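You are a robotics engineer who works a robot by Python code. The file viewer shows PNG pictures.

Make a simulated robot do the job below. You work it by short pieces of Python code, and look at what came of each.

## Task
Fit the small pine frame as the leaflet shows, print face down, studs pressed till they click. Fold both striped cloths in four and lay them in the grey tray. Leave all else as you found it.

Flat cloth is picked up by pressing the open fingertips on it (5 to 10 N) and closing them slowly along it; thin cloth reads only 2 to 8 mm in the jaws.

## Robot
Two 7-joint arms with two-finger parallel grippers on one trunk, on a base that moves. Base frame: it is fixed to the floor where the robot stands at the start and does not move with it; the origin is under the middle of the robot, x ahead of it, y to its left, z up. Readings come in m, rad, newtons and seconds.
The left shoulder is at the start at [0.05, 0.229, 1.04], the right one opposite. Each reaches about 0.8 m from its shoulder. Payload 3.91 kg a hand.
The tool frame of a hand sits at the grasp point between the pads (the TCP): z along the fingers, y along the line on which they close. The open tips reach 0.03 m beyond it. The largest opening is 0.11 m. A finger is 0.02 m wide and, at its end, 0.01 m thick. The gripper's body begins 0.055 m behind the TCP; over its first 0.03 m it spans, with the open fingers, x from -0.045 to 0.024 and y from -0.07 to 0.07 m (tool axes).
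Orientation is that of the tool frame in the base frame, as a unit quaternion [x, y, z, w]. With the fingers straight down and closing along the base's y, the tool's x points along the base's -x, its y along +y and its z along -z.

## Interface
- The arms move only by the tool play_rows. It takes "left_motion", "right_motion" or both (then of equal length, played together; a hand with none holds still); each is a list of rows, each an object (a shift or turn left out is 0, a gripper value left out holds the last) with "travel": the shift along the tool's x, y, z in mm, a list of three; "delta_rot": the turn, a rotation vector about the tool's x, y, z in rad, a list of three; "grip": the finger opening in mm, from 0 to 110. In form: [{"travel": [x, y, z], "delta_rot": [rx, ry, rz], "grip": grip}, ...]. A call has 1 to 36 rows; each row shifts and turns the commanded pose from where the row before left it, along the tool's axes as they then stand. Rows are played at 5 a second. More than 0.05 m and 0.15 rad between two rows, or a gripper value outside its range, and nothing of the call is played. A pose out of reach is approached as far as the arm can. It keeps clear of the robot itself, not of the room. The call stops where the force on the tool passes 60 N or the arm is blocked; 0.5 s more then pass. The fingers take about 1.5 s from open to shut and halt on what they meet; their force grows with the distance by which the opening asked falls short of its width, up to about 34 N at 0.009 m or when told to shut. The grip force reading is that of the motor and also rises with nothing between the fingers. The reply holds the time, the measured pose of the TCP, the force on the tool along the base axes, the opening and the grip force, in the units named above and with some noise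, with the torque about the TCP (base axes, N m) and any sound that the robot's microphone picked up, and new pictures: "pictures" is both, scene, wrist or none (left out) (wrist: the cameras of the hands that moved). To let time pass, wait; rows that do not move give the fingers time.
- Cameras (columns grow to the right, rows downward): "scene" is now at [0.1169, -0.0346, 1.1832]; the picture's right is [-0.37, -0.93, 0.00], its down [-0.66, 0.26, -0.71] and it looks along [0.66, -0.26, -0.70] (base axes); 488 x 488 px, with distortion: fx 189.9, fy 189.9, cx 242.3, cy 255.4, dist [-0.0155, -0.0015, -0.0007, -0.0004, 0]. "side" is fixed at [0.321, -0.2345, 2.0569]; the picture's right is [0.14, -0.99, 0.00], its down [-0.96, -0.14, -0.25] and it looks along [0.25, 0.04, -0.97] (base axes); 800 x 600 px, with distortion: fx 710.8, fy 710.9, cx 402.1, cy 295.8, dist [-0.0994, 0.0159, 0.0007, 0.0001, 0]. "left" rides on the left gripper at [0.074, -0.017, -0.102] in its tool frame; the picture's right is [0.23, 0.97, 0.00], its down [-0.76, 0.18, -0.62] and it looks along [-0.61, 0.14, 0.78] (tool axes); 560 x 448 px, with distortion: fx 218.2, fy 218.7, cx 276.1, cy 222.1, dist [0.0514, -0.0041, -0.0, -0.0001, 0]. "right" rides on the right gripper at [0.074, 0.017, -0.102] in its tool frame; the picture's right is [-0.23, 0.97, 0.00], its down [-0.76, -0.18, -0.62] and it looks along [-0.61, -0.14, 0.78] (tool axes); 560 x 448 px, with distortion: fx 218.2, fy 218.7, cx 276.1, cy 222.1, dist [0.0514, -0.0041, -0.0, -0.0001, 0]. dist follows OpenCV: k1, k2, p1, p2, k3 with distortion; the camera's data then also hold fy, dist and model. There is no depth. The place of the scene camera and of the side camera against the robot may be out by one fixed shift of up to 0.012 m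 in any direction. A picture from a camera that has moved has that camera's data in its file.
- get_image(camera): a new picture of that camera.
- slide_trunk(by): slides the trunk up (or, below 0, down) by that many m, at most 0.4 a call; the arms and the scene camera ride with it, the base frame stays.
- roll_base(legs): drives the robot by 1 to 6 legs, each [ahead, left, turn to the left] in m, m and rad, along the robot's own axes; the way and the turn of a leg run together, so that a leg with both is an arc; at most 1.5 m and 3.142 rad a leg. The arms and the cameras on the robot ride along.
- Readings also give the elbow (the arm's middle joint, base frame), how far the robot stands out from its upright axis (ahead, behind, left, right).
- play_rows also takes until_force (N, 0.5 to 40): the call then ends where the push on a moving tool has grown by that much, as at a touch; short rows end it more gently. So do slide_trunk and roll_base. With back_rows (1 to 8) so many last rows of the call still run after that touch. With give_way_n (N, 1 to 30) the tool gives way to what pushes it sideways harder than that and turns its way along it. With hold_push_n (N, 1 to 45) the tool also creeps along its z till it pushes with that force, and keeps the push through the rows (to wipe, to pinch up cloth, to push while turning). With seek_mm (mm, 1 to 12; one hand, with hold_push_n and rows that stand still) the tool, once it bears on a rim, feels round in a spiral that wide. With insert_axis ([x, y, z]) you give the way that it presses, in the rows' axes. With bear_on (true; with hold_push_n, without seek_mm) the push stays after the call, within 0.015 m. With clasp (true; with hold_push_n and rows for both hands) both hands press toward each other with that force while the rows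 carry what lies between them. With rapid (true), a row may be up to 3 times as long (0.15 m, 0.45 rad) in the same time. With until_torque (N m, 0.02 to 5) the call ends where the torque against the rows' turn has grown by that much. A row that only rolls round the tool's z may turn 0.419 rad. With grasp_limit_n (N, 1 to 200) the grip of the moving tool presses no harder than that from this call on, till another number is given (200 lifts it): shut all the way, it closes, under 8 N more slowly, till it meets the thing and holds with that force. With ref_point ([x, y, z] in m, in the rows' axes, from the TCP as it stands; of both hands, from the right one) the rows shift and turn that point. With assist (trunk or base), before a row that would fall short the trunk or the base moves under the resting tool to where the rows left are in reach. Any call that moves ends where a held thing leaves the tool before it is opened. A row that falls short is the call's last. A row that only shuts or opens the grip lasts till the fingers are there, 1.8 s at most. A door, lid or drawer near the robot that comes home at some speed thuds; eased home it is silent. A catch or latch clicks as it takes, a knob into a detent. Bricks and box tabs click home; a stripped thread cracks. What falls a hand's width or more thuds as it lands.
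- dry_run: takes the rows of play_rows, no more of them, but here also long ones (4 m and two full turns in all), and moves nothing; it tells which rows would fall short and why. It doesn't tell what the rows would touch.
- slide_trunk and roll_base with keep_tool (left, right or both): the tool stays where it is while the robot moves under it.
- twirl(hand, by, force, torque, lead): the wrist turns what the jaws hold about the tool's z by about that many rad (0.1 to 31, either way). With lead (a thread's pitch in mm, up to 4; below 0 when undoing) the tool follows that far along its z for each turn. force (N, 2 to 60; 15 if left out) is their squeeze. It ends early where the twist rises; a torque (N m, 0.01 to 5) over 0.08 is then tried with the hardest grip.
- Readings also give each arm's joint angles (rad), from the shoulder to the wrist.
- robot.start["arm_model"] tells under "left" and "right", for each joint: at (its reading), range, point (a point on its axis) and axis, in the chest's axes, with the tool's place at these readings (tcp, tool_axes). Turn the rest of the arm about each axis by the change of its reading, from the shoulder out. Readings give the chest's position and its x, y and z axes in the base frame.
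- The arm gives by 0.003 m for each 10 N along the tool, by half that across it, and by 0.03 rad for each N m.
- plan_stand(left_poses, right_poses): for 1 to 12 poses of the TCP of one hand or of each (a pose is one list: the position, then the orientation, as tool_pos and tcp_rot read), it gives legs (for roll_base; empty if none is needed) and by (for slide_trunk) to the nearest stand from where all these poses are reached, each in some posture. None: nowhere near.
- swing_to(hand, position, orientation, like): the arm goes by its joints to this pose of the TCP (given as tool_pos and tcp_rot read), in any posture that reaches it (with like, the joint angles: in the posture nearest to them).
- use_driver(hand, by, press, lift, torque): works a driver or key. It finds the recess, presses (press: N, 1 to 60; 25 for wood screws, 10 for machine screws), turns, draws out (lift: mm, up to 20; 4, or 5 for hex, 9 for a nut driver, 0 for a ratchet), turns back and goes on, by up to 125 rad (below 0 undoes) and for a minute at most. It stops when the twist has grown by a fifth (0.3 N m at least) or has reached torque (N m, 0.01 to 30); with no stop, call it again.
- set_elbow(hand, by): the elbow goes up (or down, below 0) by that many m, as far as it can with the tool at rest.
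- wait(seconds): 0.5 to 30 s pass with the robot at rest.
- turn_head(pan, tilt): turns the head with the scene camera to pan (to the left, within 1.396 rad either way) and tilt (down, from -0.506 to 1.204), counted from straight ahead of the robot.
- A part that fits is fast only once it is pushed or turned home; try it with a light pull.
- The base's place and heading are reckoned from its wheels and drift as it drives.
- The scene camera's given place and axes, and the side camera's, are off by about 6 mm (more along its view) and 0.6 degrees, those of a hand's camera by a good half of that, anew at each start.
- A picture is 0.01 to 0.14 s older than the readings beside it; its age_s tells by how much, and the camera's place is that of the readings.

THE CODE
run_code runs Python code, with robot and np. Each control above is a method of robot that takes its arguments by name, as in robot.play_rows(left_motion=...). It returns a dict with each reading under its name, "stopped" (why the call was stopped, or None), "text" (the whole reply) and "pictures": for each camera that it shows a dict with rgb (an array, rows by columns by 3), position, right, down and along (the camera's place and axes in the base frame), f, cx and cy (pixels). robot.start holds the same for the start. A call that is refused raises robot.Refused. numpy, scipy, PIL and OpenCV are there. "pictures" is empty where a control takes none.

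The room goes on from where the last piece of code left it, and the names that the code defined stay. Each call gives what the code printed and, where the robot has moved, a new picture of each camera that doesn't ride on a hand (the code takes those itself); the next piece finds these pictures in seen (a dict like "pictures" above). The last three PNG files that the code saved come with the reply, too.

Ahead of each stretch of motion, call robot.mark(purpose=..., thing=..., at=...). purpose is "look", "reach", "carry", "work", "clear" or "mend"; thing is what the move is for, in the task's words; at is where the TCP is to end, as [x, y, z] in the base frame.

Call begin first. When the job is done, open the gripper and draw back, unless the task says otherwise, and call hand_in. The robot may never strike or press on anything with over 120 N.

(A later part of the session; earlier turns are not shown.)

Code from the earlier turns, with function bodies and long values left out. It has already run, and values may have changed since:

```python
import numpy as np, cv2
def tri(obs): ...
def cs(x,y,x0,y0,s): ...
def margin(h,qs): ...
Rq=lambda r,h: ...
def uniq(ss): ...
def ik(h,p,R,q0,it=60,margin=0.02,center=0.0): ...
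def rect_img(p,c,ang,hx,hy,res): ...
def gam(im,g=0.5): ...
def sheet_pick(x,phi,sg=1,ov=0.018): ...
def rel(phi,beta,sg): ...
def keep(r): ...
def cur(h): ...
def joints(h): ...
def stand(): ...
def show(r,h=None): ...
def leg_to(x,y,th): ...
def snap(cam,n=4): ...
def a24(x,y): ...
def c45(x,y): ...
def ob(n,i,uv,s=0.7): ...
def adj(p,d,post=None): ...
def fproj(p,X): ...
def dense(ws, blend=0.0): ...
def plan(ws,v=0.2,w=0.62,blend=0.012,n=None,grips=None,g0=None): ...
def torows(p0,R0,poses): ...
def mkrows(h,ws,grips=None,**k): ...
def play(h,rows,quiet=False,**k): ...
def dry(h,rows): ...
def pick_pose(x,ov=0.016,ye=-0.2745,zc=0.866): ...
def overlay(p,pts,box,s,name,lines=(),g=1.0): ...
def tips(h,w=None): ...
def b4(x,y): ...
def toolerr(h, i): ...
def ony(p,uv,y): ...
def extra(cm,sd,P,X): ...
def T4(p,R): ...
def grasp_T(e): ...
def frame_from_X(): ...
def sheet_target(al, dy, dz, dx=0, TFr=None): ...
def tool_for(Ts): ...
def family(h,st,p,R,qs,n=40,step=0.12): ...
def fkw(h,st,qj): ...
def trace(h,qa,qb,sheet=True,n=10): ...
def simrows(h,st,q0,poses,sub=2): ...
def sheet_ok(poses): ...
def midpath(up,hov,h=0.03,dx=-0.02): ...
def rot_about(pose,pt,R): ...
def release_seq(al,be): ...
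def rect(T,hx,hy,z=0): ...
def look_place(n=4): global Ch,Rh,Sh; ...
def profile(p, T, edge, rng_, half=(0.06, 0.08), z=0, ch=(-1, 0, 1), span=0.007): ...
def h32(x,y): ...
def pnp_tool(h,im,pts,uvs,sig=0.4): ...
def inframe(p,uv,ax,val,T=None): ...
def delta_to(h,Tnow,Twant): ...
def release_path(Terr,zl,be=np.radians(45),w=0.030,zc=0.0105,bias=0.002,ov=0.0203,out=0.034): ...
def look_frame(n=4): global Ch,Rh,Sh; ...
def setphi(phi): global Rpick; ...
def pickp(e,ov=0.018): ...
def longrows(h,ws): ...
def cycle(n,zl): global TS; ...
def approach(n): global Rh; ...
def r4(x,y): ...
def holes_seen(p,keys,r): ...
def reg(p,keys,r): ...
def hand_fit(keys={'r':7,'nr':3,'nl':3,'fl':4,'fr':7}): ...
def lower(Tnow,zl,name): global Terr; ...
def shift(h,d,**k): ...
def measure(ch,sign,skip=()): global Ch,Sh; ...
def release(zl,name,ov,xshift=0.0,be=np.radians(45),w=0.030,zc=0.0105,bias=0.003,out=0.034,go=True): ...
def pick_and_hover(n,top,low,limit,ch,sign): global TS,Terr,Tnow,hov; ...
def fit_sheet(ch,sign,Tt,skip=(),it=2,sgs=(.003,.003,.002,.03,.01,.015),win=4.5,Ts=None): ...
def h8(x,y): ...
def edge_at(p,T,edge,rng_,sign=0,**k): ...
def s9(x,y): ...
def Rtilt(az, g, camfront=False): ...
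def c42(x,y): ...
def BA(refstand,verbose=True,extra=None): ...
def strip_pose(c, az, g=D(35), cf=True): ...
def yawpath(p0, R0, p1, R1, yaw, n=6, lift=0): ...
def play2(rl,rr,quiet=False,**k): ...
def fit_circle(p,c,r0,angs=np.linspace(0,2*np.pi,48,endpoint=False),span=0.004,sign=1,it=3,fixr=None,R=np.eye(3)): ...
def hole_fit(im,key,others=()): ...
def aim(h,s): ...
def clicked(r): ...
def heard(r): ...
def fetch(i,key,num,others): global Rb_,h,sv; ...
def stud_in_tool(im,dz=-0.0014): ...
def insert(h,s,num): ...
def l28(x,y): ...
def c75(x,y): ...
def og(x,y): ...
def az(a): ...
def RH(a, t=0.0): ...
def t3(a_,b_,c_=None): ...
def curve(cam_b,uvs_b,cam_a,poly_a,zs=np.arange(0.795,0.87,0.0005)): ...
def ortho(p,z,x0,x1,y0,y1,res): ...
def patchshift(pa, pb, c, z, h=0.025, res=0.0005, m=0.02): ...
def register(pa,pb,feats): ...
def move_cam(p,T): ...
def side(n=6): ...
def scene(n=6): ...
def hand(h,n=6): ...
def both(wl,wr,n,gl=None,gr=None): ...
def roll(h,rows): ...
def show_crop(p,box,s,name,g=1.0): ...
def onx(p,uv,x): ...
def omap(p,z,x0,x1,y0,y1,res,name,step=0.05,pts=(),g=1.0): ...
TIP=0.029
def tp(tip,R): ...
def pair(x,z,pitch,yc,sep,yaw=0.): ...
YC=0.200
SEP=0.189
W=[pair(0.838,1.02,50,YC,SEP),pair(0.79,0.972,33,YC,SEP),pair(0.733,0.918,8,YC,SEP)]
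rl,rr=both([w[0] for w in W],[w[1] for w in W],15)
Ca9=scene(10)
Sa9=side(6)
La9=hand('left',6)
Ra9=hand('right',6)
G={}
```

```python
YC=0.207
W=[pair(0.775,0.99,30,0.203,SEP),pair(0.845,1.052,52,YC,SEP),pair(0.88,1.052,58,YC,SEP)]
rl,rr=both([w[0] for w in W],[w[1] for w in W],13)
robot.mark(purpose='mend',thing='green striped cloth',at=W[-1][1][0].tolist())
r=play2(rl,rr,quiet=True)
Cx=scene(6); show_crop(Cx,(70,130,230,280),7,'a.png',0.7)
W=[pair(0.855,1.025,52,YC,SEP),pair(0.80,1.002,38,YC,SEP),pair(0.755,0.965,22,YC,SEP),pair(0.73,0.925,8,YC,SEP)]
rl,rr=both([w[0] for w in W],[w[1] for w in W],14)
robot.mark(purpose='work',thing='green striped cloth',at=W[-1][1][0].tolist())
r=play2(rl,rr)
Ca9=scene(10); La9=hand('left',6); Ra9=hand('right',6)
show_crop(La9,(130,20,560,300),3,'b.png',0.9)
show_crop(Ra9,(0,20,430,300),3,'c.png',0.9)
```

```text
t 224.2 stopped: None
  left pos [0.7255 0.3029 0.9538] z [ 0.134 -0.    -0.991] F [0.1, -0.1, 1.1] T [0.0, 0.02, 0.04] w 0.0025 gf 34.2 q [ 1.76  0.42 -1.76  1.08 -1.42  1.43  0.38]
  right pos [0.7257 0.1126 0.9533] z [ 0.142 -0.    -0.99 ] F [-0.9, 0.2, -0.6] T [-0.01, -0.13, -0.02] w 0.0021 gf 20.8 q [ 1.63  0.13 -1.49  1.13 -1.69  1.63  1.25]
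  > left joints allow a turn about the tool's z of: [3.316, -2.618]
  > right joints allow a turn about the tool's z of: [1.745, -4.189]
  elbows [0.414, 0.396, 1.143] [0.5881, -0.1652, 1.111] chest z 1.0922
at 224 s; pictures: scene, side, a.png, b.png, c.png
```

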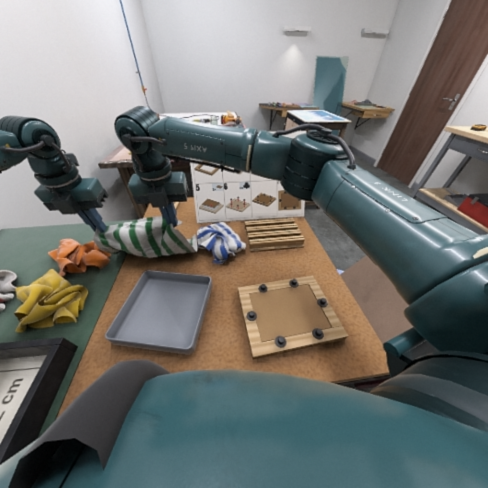

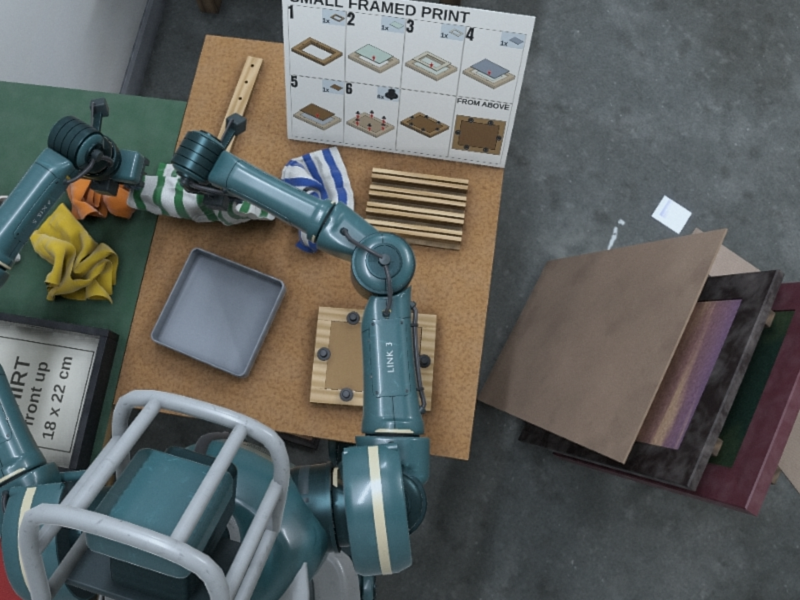

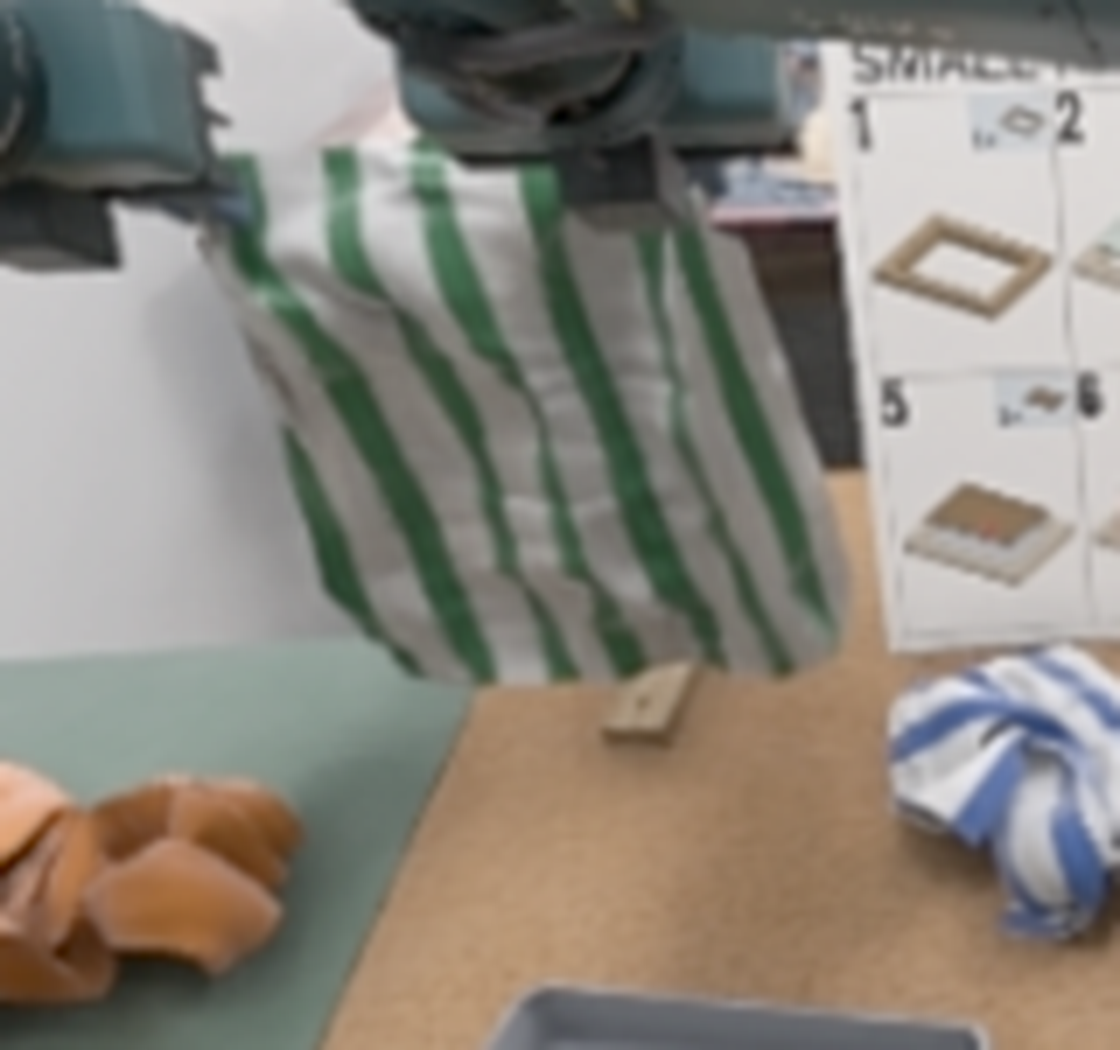

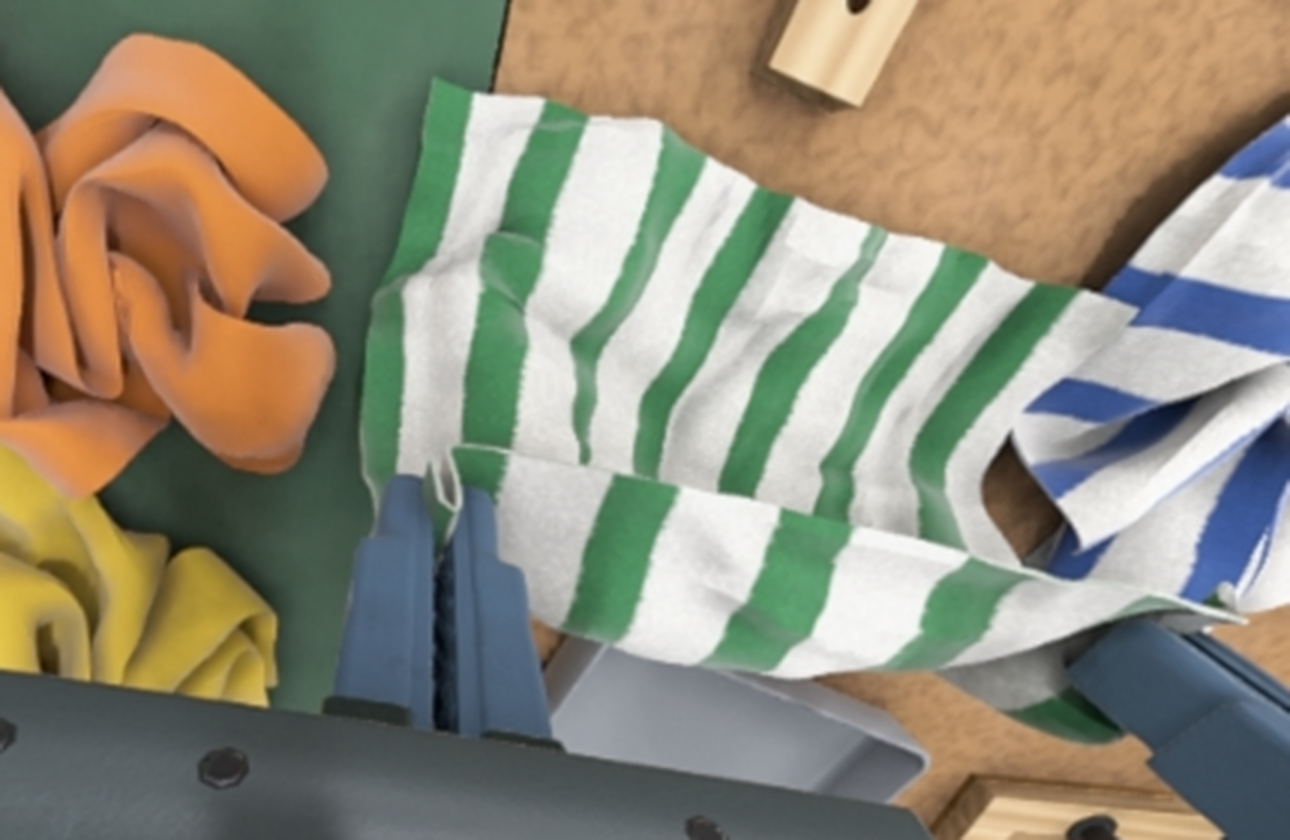

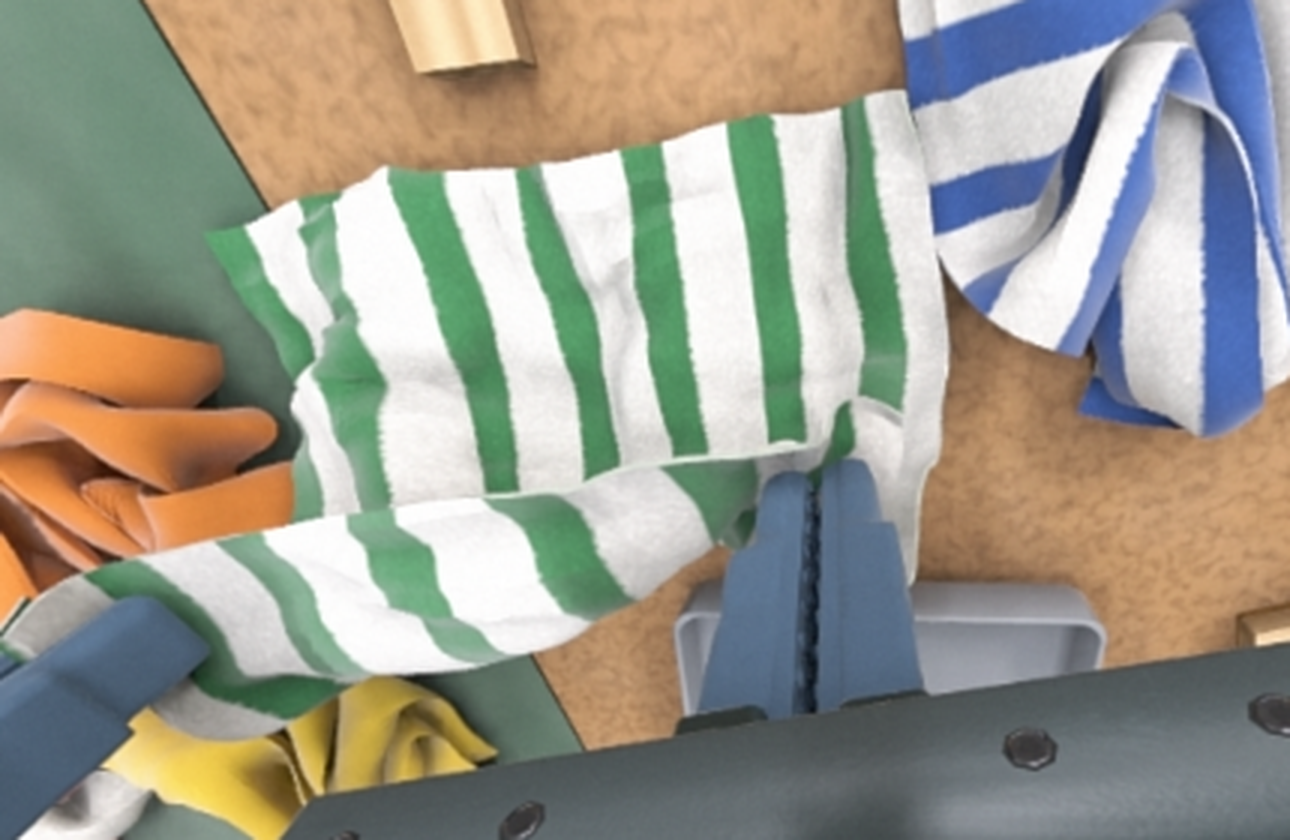

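```python
G={}
for n,l_,r_ in [('D',(435,77),(205,235)),('7',(473,93),(243,226)),('6a',(545,98),(300,198)),('6b',(590,115),(338,192)),('5a',(663,122),(387,167)),('5b',(708,155),(442,171)),('4a',(757,185),(515,168)),('4b',(797,197),(542,165)),('3a',(872,227),(620,150)),('3b',(888,232),(662,143)),('2a',(947,245),(725,123)),('2b',(990,260),(773,114)),('1a',(1035,283),(842,105)),('1b',(1080,288),(865,96)),('C',(1140,310),(907,90))]:
    p,e=tri([(La9,cs(*l_,130,20,3)),(Ra9,cs(*r_,0,20,3))]); G[n]=p; print(n,np.round(p,4),np.round(e,1))
print('top edge')
for n,l_,r_ in [('6b',(503,449),(143,557)),('5a',(613,474),(217,543)),('5b',(680,488),(262,532)),('4a',(780,507),(348,515)),('4b',(853,523),(393,508)),('3a',(970,556),(487,497)),('3b',(1030,572),(553,493))]:
    p,e=tri([(La9,cs(*l_,130,20,3)),(Ra9,cs(*r_,0,20,3))]); print(n,np.round(p,4),np.round(e,1))
print([np.round(cur(h)[0]+TIP*cur(h)[1][:,2],4) for h in ('left','right')])
```

```text
D [0.8242 0.3179 0.8006] [1. 1.]
7 [0.8238 0.3052 0.7981] [1.5 1.5]
6a [0.8277 0.2818 0.7961] [1.4 1.4]
6b [0.8263 0.2664 0.7984] [1.4 1.4]
5a [0.8286 0.2435 0.8028] [1.3 1.3]
5b [0.8236 0.2257 0.8038] [1.5 1.5]
4a [0.82   0.2037 0.7985] [1.7 1.7]
4b [0.8183 0.1918 0.8054] [1.3 1.3]
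3a [0.8155 0.1641 0.8088] [2. 2.]
3b [0.8158 0.1522 0.7995] [1.6 1.6]
2a [0.816  0.13   0.8003] [1.7 1.7]
2b [0.8144 0.1139 0.8027] [1.7 1.7]
1a [0.8114 0.0918 0.801 ] [2.1 2.1]
1b [0.8113 0.0846 0.8116] [1.5 1.5]
C [0.808  0.0732 0.8256] [1.7 1.7]
top edge
6b [0.7473 0.2886 0.9156] [1.3 1.3]
5a [0.748  0.2626 0.9203] [1.4 1.4]
5b [0.7488 0.2472 0.9232] [1.6 1.6]
4a [0.7492 0.2232 0.9249] [1.5 1.5]
4b [0.7499 0.2082 0.9296] [1.3 1.3]
3a [0.7492 0.1827 0.935 ] [1.5 1.5]
3b [0.7478 0.1679 0.9358] [1. 1.]
[array([0.7294, 0.3029, 0.9251]), array([0.7298, 0.1126, 0.9246])]
at 224 s; pictures: none, as the robot has not moved
```

```python
W=[pair(0.762,0.880,14,0.201,SEP,-2),pair(0.792,0.838,18,0.195,SEP,-4),pair(0.803,0.814,20,0.193,SEP,-4.5)]
rl,rr=both([w[0] for w in W],[w[1] for w in W],12)
robot.mark(purpose='work',thing='green striped cloth',at=W[-1][1][0].tolist())
r=play2(rl,rr)
Ca9=scene(10); La9=hand('left',6); Ra9=hand('right',6)
show_crop(Ca9,(70,170,230,310),7,'a.png',0.7)
show_crop(La9,(130,60,560,340),3,'b.png',0.9)
show_crop(Ra9,(0,60,430,340),3,'c.png',0.9)
```

```text
t 227.0 stopped: None
  left pos [0.8006 0.2874 0.842 ] z [ 0.342 -0.025 -0.939] F [0.5, -0.1, 1.4] T [0.02, 0.12, 0.04] w 0.0025 gf 34.2 q [ 1.52  0.24 -1.76  0.77 -1.54  1.05  0.21]
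  right pos [0.7859 0.1003 0.8414] z [ 0.342 -0.024 -0.939] F [-0.3, 0.5, -0.3] T [-0.06, -0.05, -0.02] w 0.0021 gf 21.3 q [ 1.47  0.12 -1.65  1.02 -1.95  1.34  1.3 ]
  > left joints allow a turn about the tool's z of: [3.142, -2.793]
  > right joints allow a turn about the tool's z of: [1.745, -4.189]
  elbows [0.445, 0.35, 1.0721] [0.5859, -0.1612, 1.0589] chest z 1.0922
at 227 s; pictures: scene, side, a.png, b.png, c.png
```

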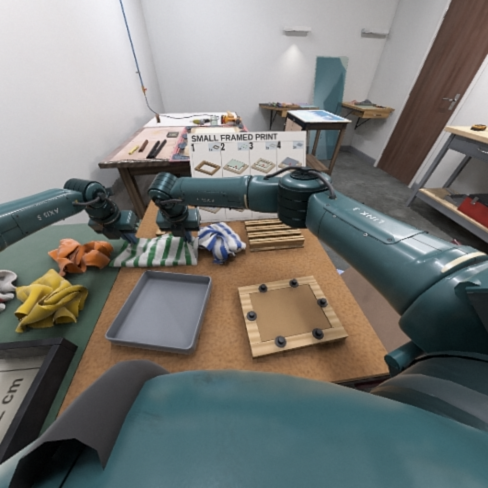

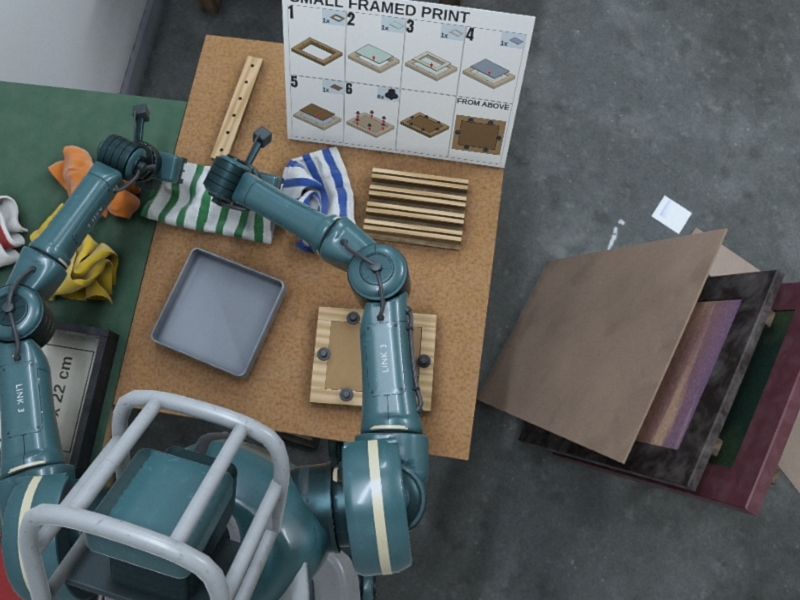

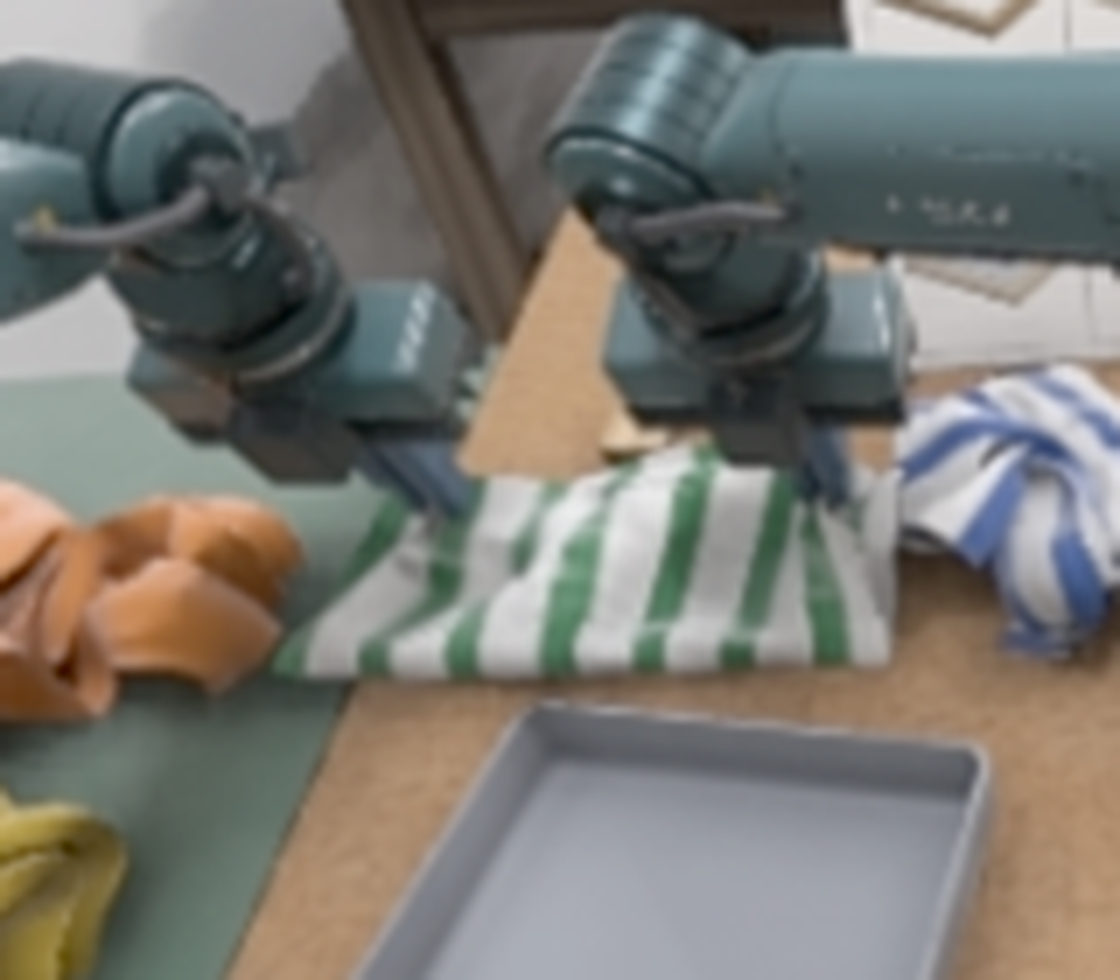

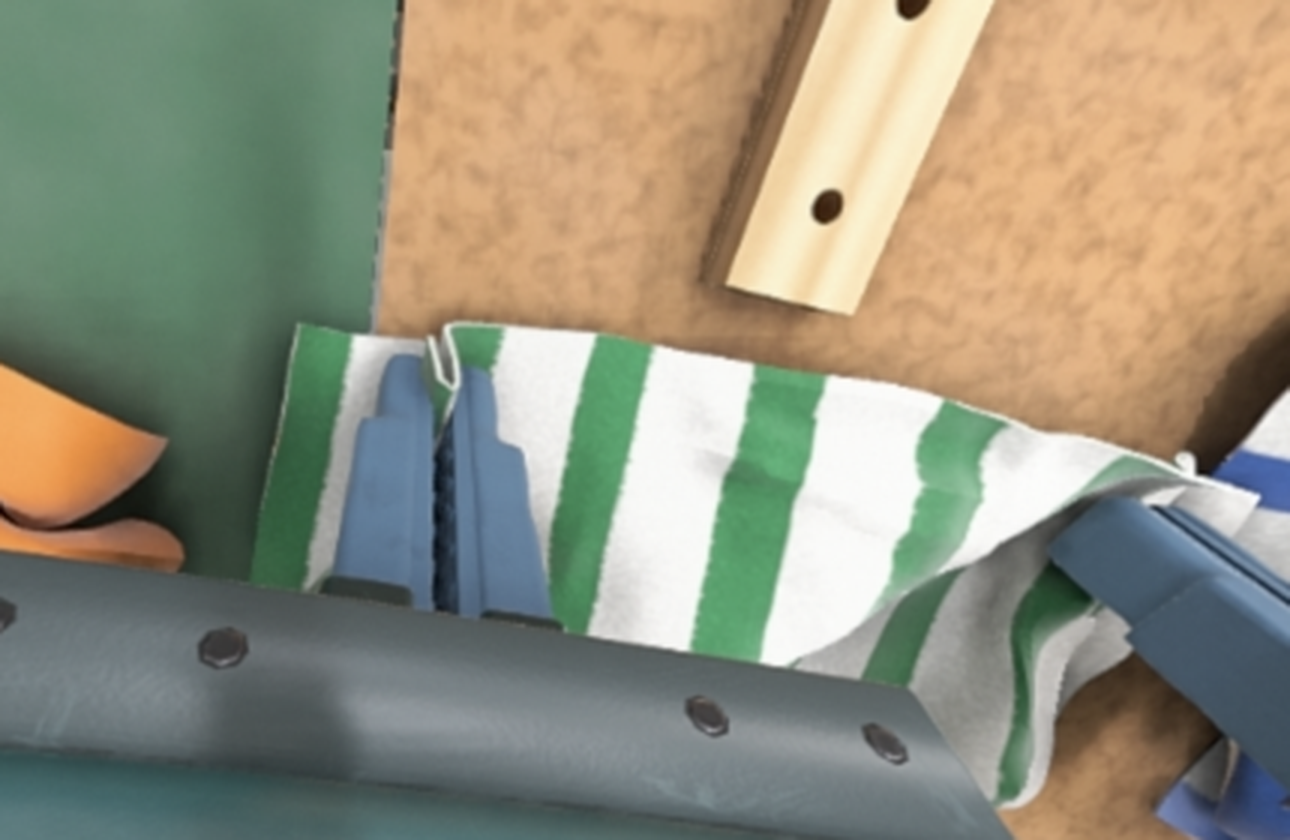

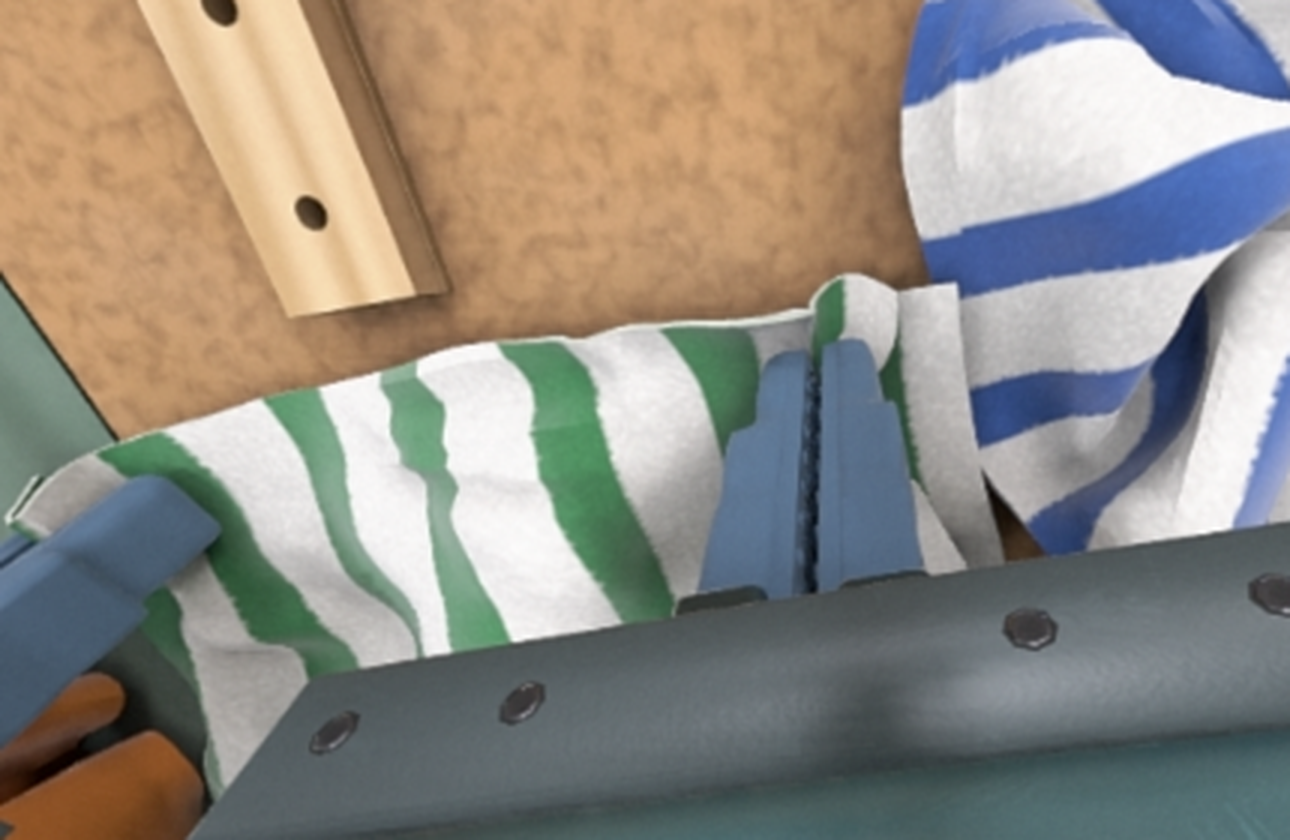

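```python
W=[pair(0.803,0.811,20,0.193,SEP+0.026,-4.5)]
rl,rr=both([w[0] for w in W],[w[1] for w in W],3)
for rows in (rl,rr):
    for r_,g in zip(rows,(14,24,30)): r_['grip']=g
    rows+= [{},{}]
robot.mark(purpose='clear',thing='green striped cloth',at=W[-1][1][0].tolist())
r=play2(rl,rr)
Ca9=scene(10); La9=hand('left',6); Ra9=hand('right',6)
show_crop(Ca9,(70,170,230,310),7,'a.png',0.7)
show_crop(La9,(130,60,560,340),3,'b.png',0.9)
show_crop(Ra9,(0,60,430,340),3,'c.png',0.9)
```

```text
t 228.0 stopped: None
  left pos [0.8019 0.3008 0.8383] z [ 0.342 -0.025 -0.939] F [0.1, -0.5, 1.2] T [0.07, 0.06, 0.02] w 0.0306 gf 0.0 q [ 1.5   0.24 -1.75  0.73 -1.53  1.05  0.17]
  right pos [0.7853 0.0867 0.8378] z [ 0.342 -0.028 -0.939] F [-0.5, 0.4, -0.6] T [-0.06, -0.09, -0.01] w 0.0299 gf 0.1 q [ 1.46  0.17 -1.65  1.08 -1.96  1.34  1.32]
  > left joints allow a turn about the tool's z of: [3.142, -2.793]
  > right joints allow a turn about the tool's z of: [1.745, -4.363]
  elbows [0.444, 0.3511, 1.0681] [0.5879, -0.175, 1.0579] chest z 1.0922
at 228 s; pictures: scene, side, a.png, b.png, c.png
```

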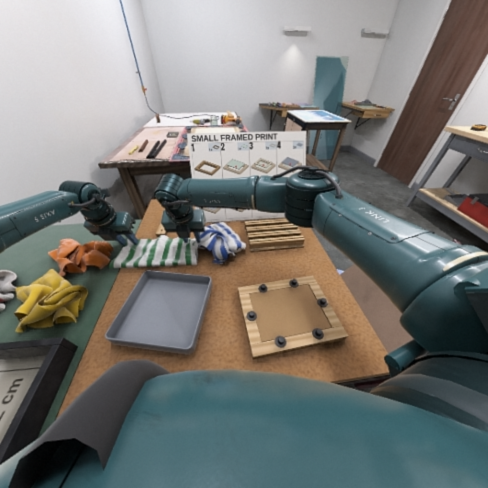

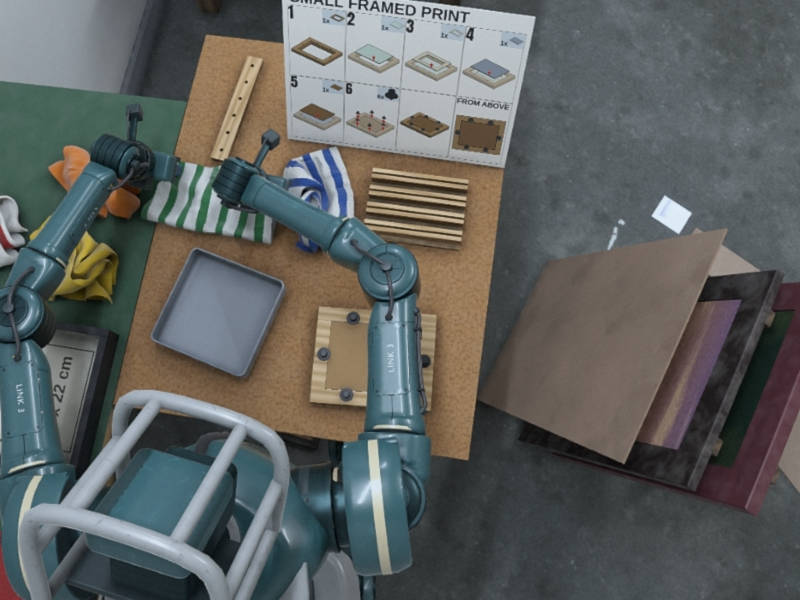

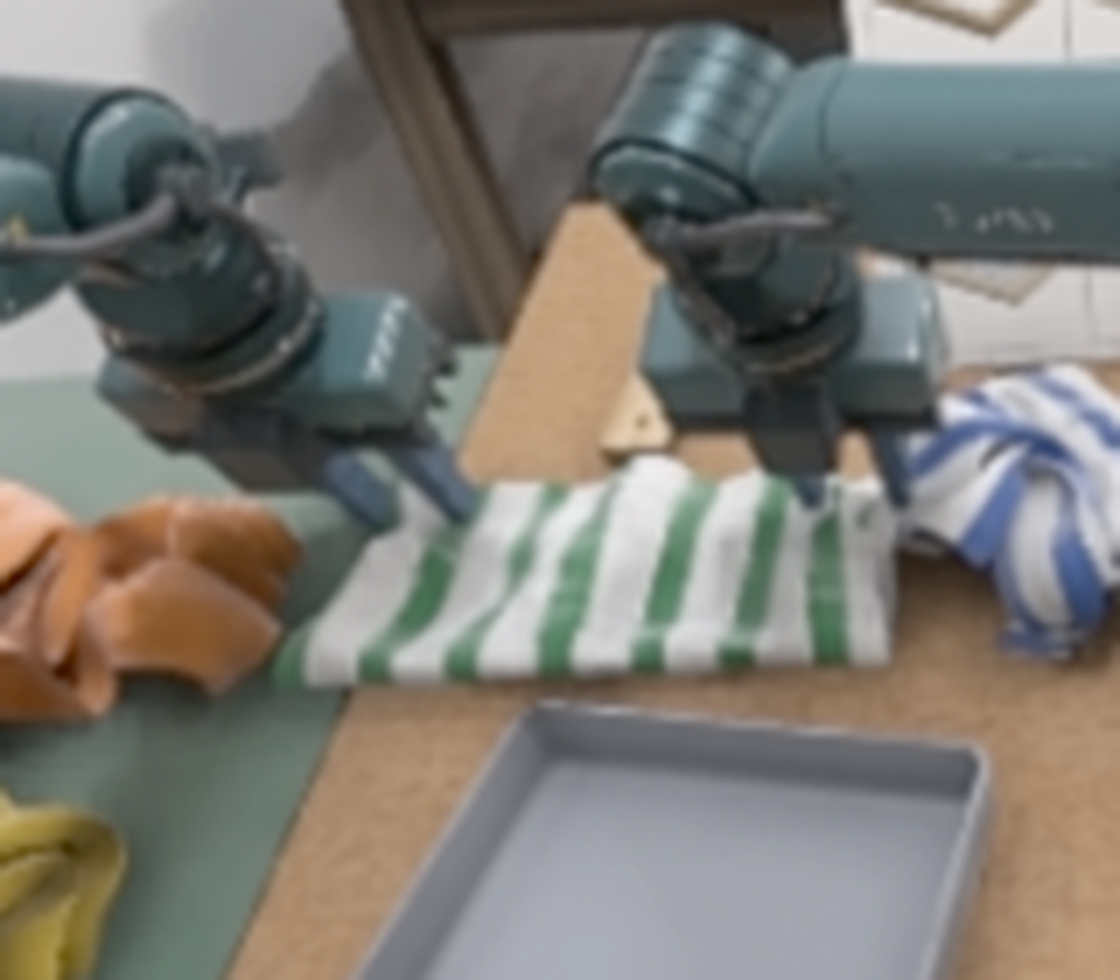

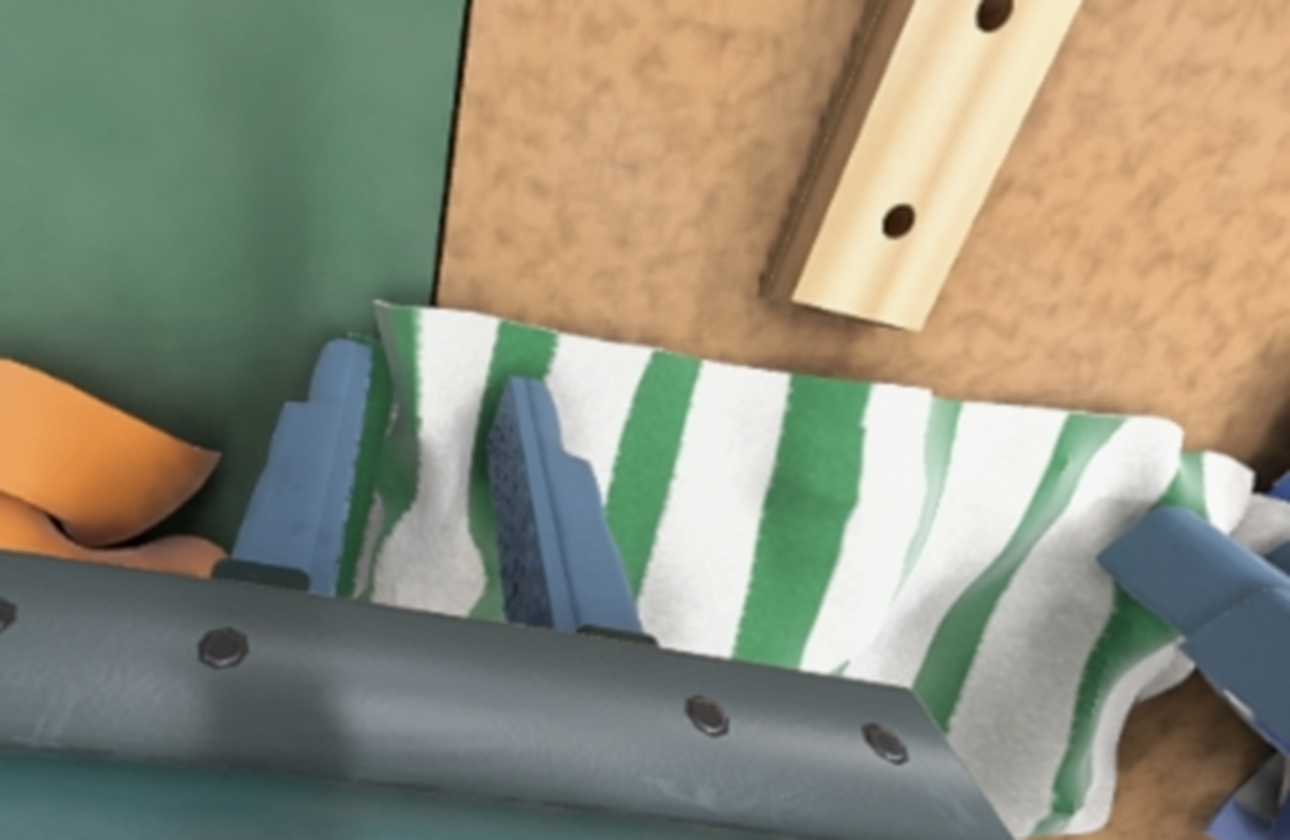

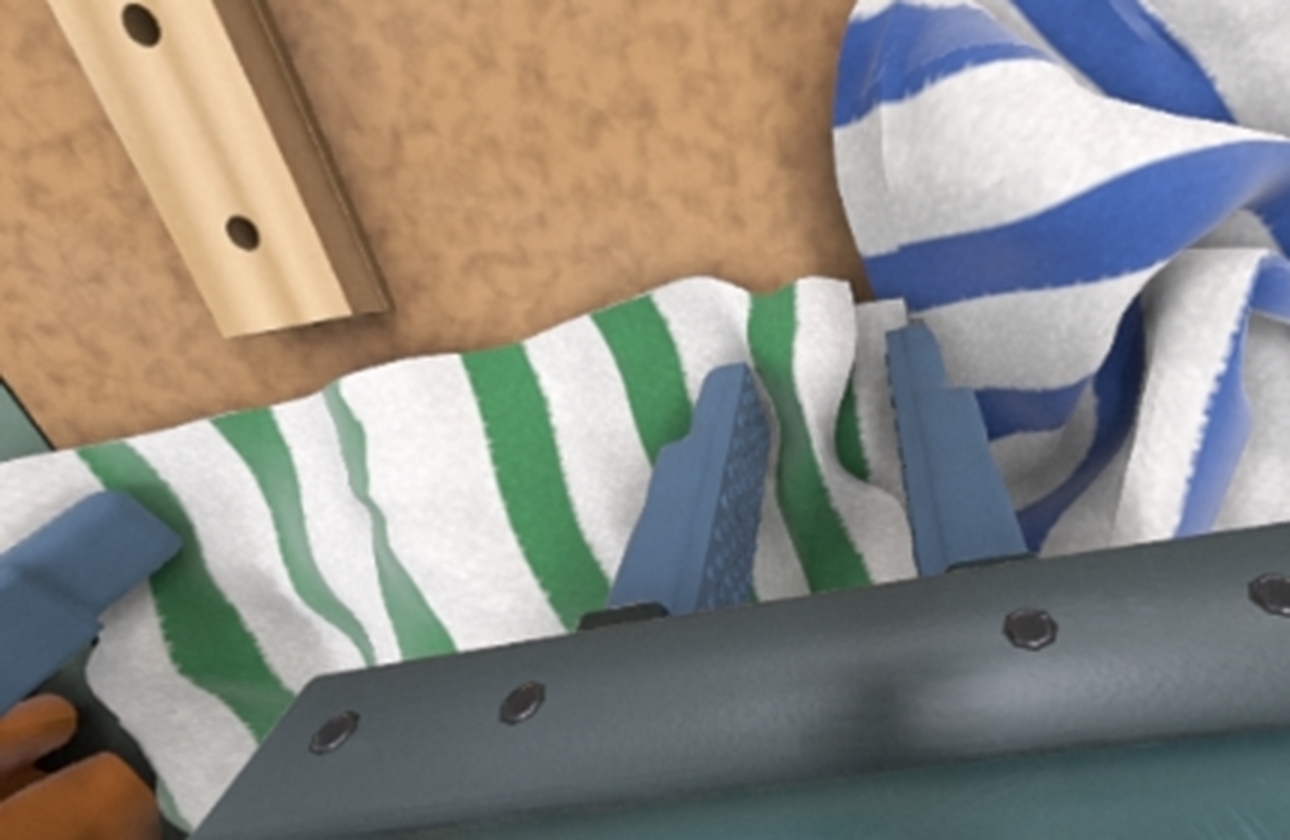

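```python
RLp=RH(-4.5,7)
pl,Rl=cur('left'); pr,Rr_=cur('right')
wl=[(pl+[-0.008,0,0.035],Rl),tp([0.762,0.305,0.862],RLp)]
wr=[(pr+[-0.012,0,0.05],Rr_),(np.array([0.745,0.03,0.925]),RH(-4.5,8)),(np.array([0.715,-0.07,0.93]),RH(-4.5,0))]
rl=mkrows('left',wl,grips=[34,38],n=7); rr=mkrows('right',wr,grips=[30,36,42],n=10); rl+=[{}]*3
robot.mark(purpose='reach',thing='green striped cloth',at=[0.757,0.305,0.83])
r=play2(rl,rr)
Ca10=scene(10); La10=hand('left',6); Ra10=hand('right',6); Sa10=side(6)
show_crop(Ca10,(90,210,220,290),9,'a.png',0.8)
show_crop(La10,(150,60,520,300),3.5,'b.png',1.0)
show_crop(Ra10,(0,60,370,330),3.5,'c.png',1.0)
```

```text
t 230.5 stopped: None
  left pos [0.758  0.3051 0.8902] z [ 0.126 -0.009 -0.992] F [0.5, 0.1, 0.9] T [-0.01, 0.08, 0.0] w 0.0389 gf 0.0 q [ 1.62  0.28 -1.75  0.81 -1.45  1.36  0.17]
  right pos [ 0.7147 -0.0708  0.9303] z [ 0.     0.002 -1.   ] F [-0.7, 0.4, -0.4] T [-0.05, -0.09, 0.0] w 0.041 gf 0.0 q [ 1.56  0.69 -1.47  1.58 -1.58  1.67  1.23]
  > left joints allow a turn about the tool's z of: [3.142, -2.793]
  > right joints allow a turn about the tool's z of: [1.745, -4.189]
  elbows [0.4399, 0.3618, 1.102] [0.5739, -0.3349, 1.091] chest z 1.0922
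at 230 s; pictures: scene, side, a.png, b.png, c.png
```

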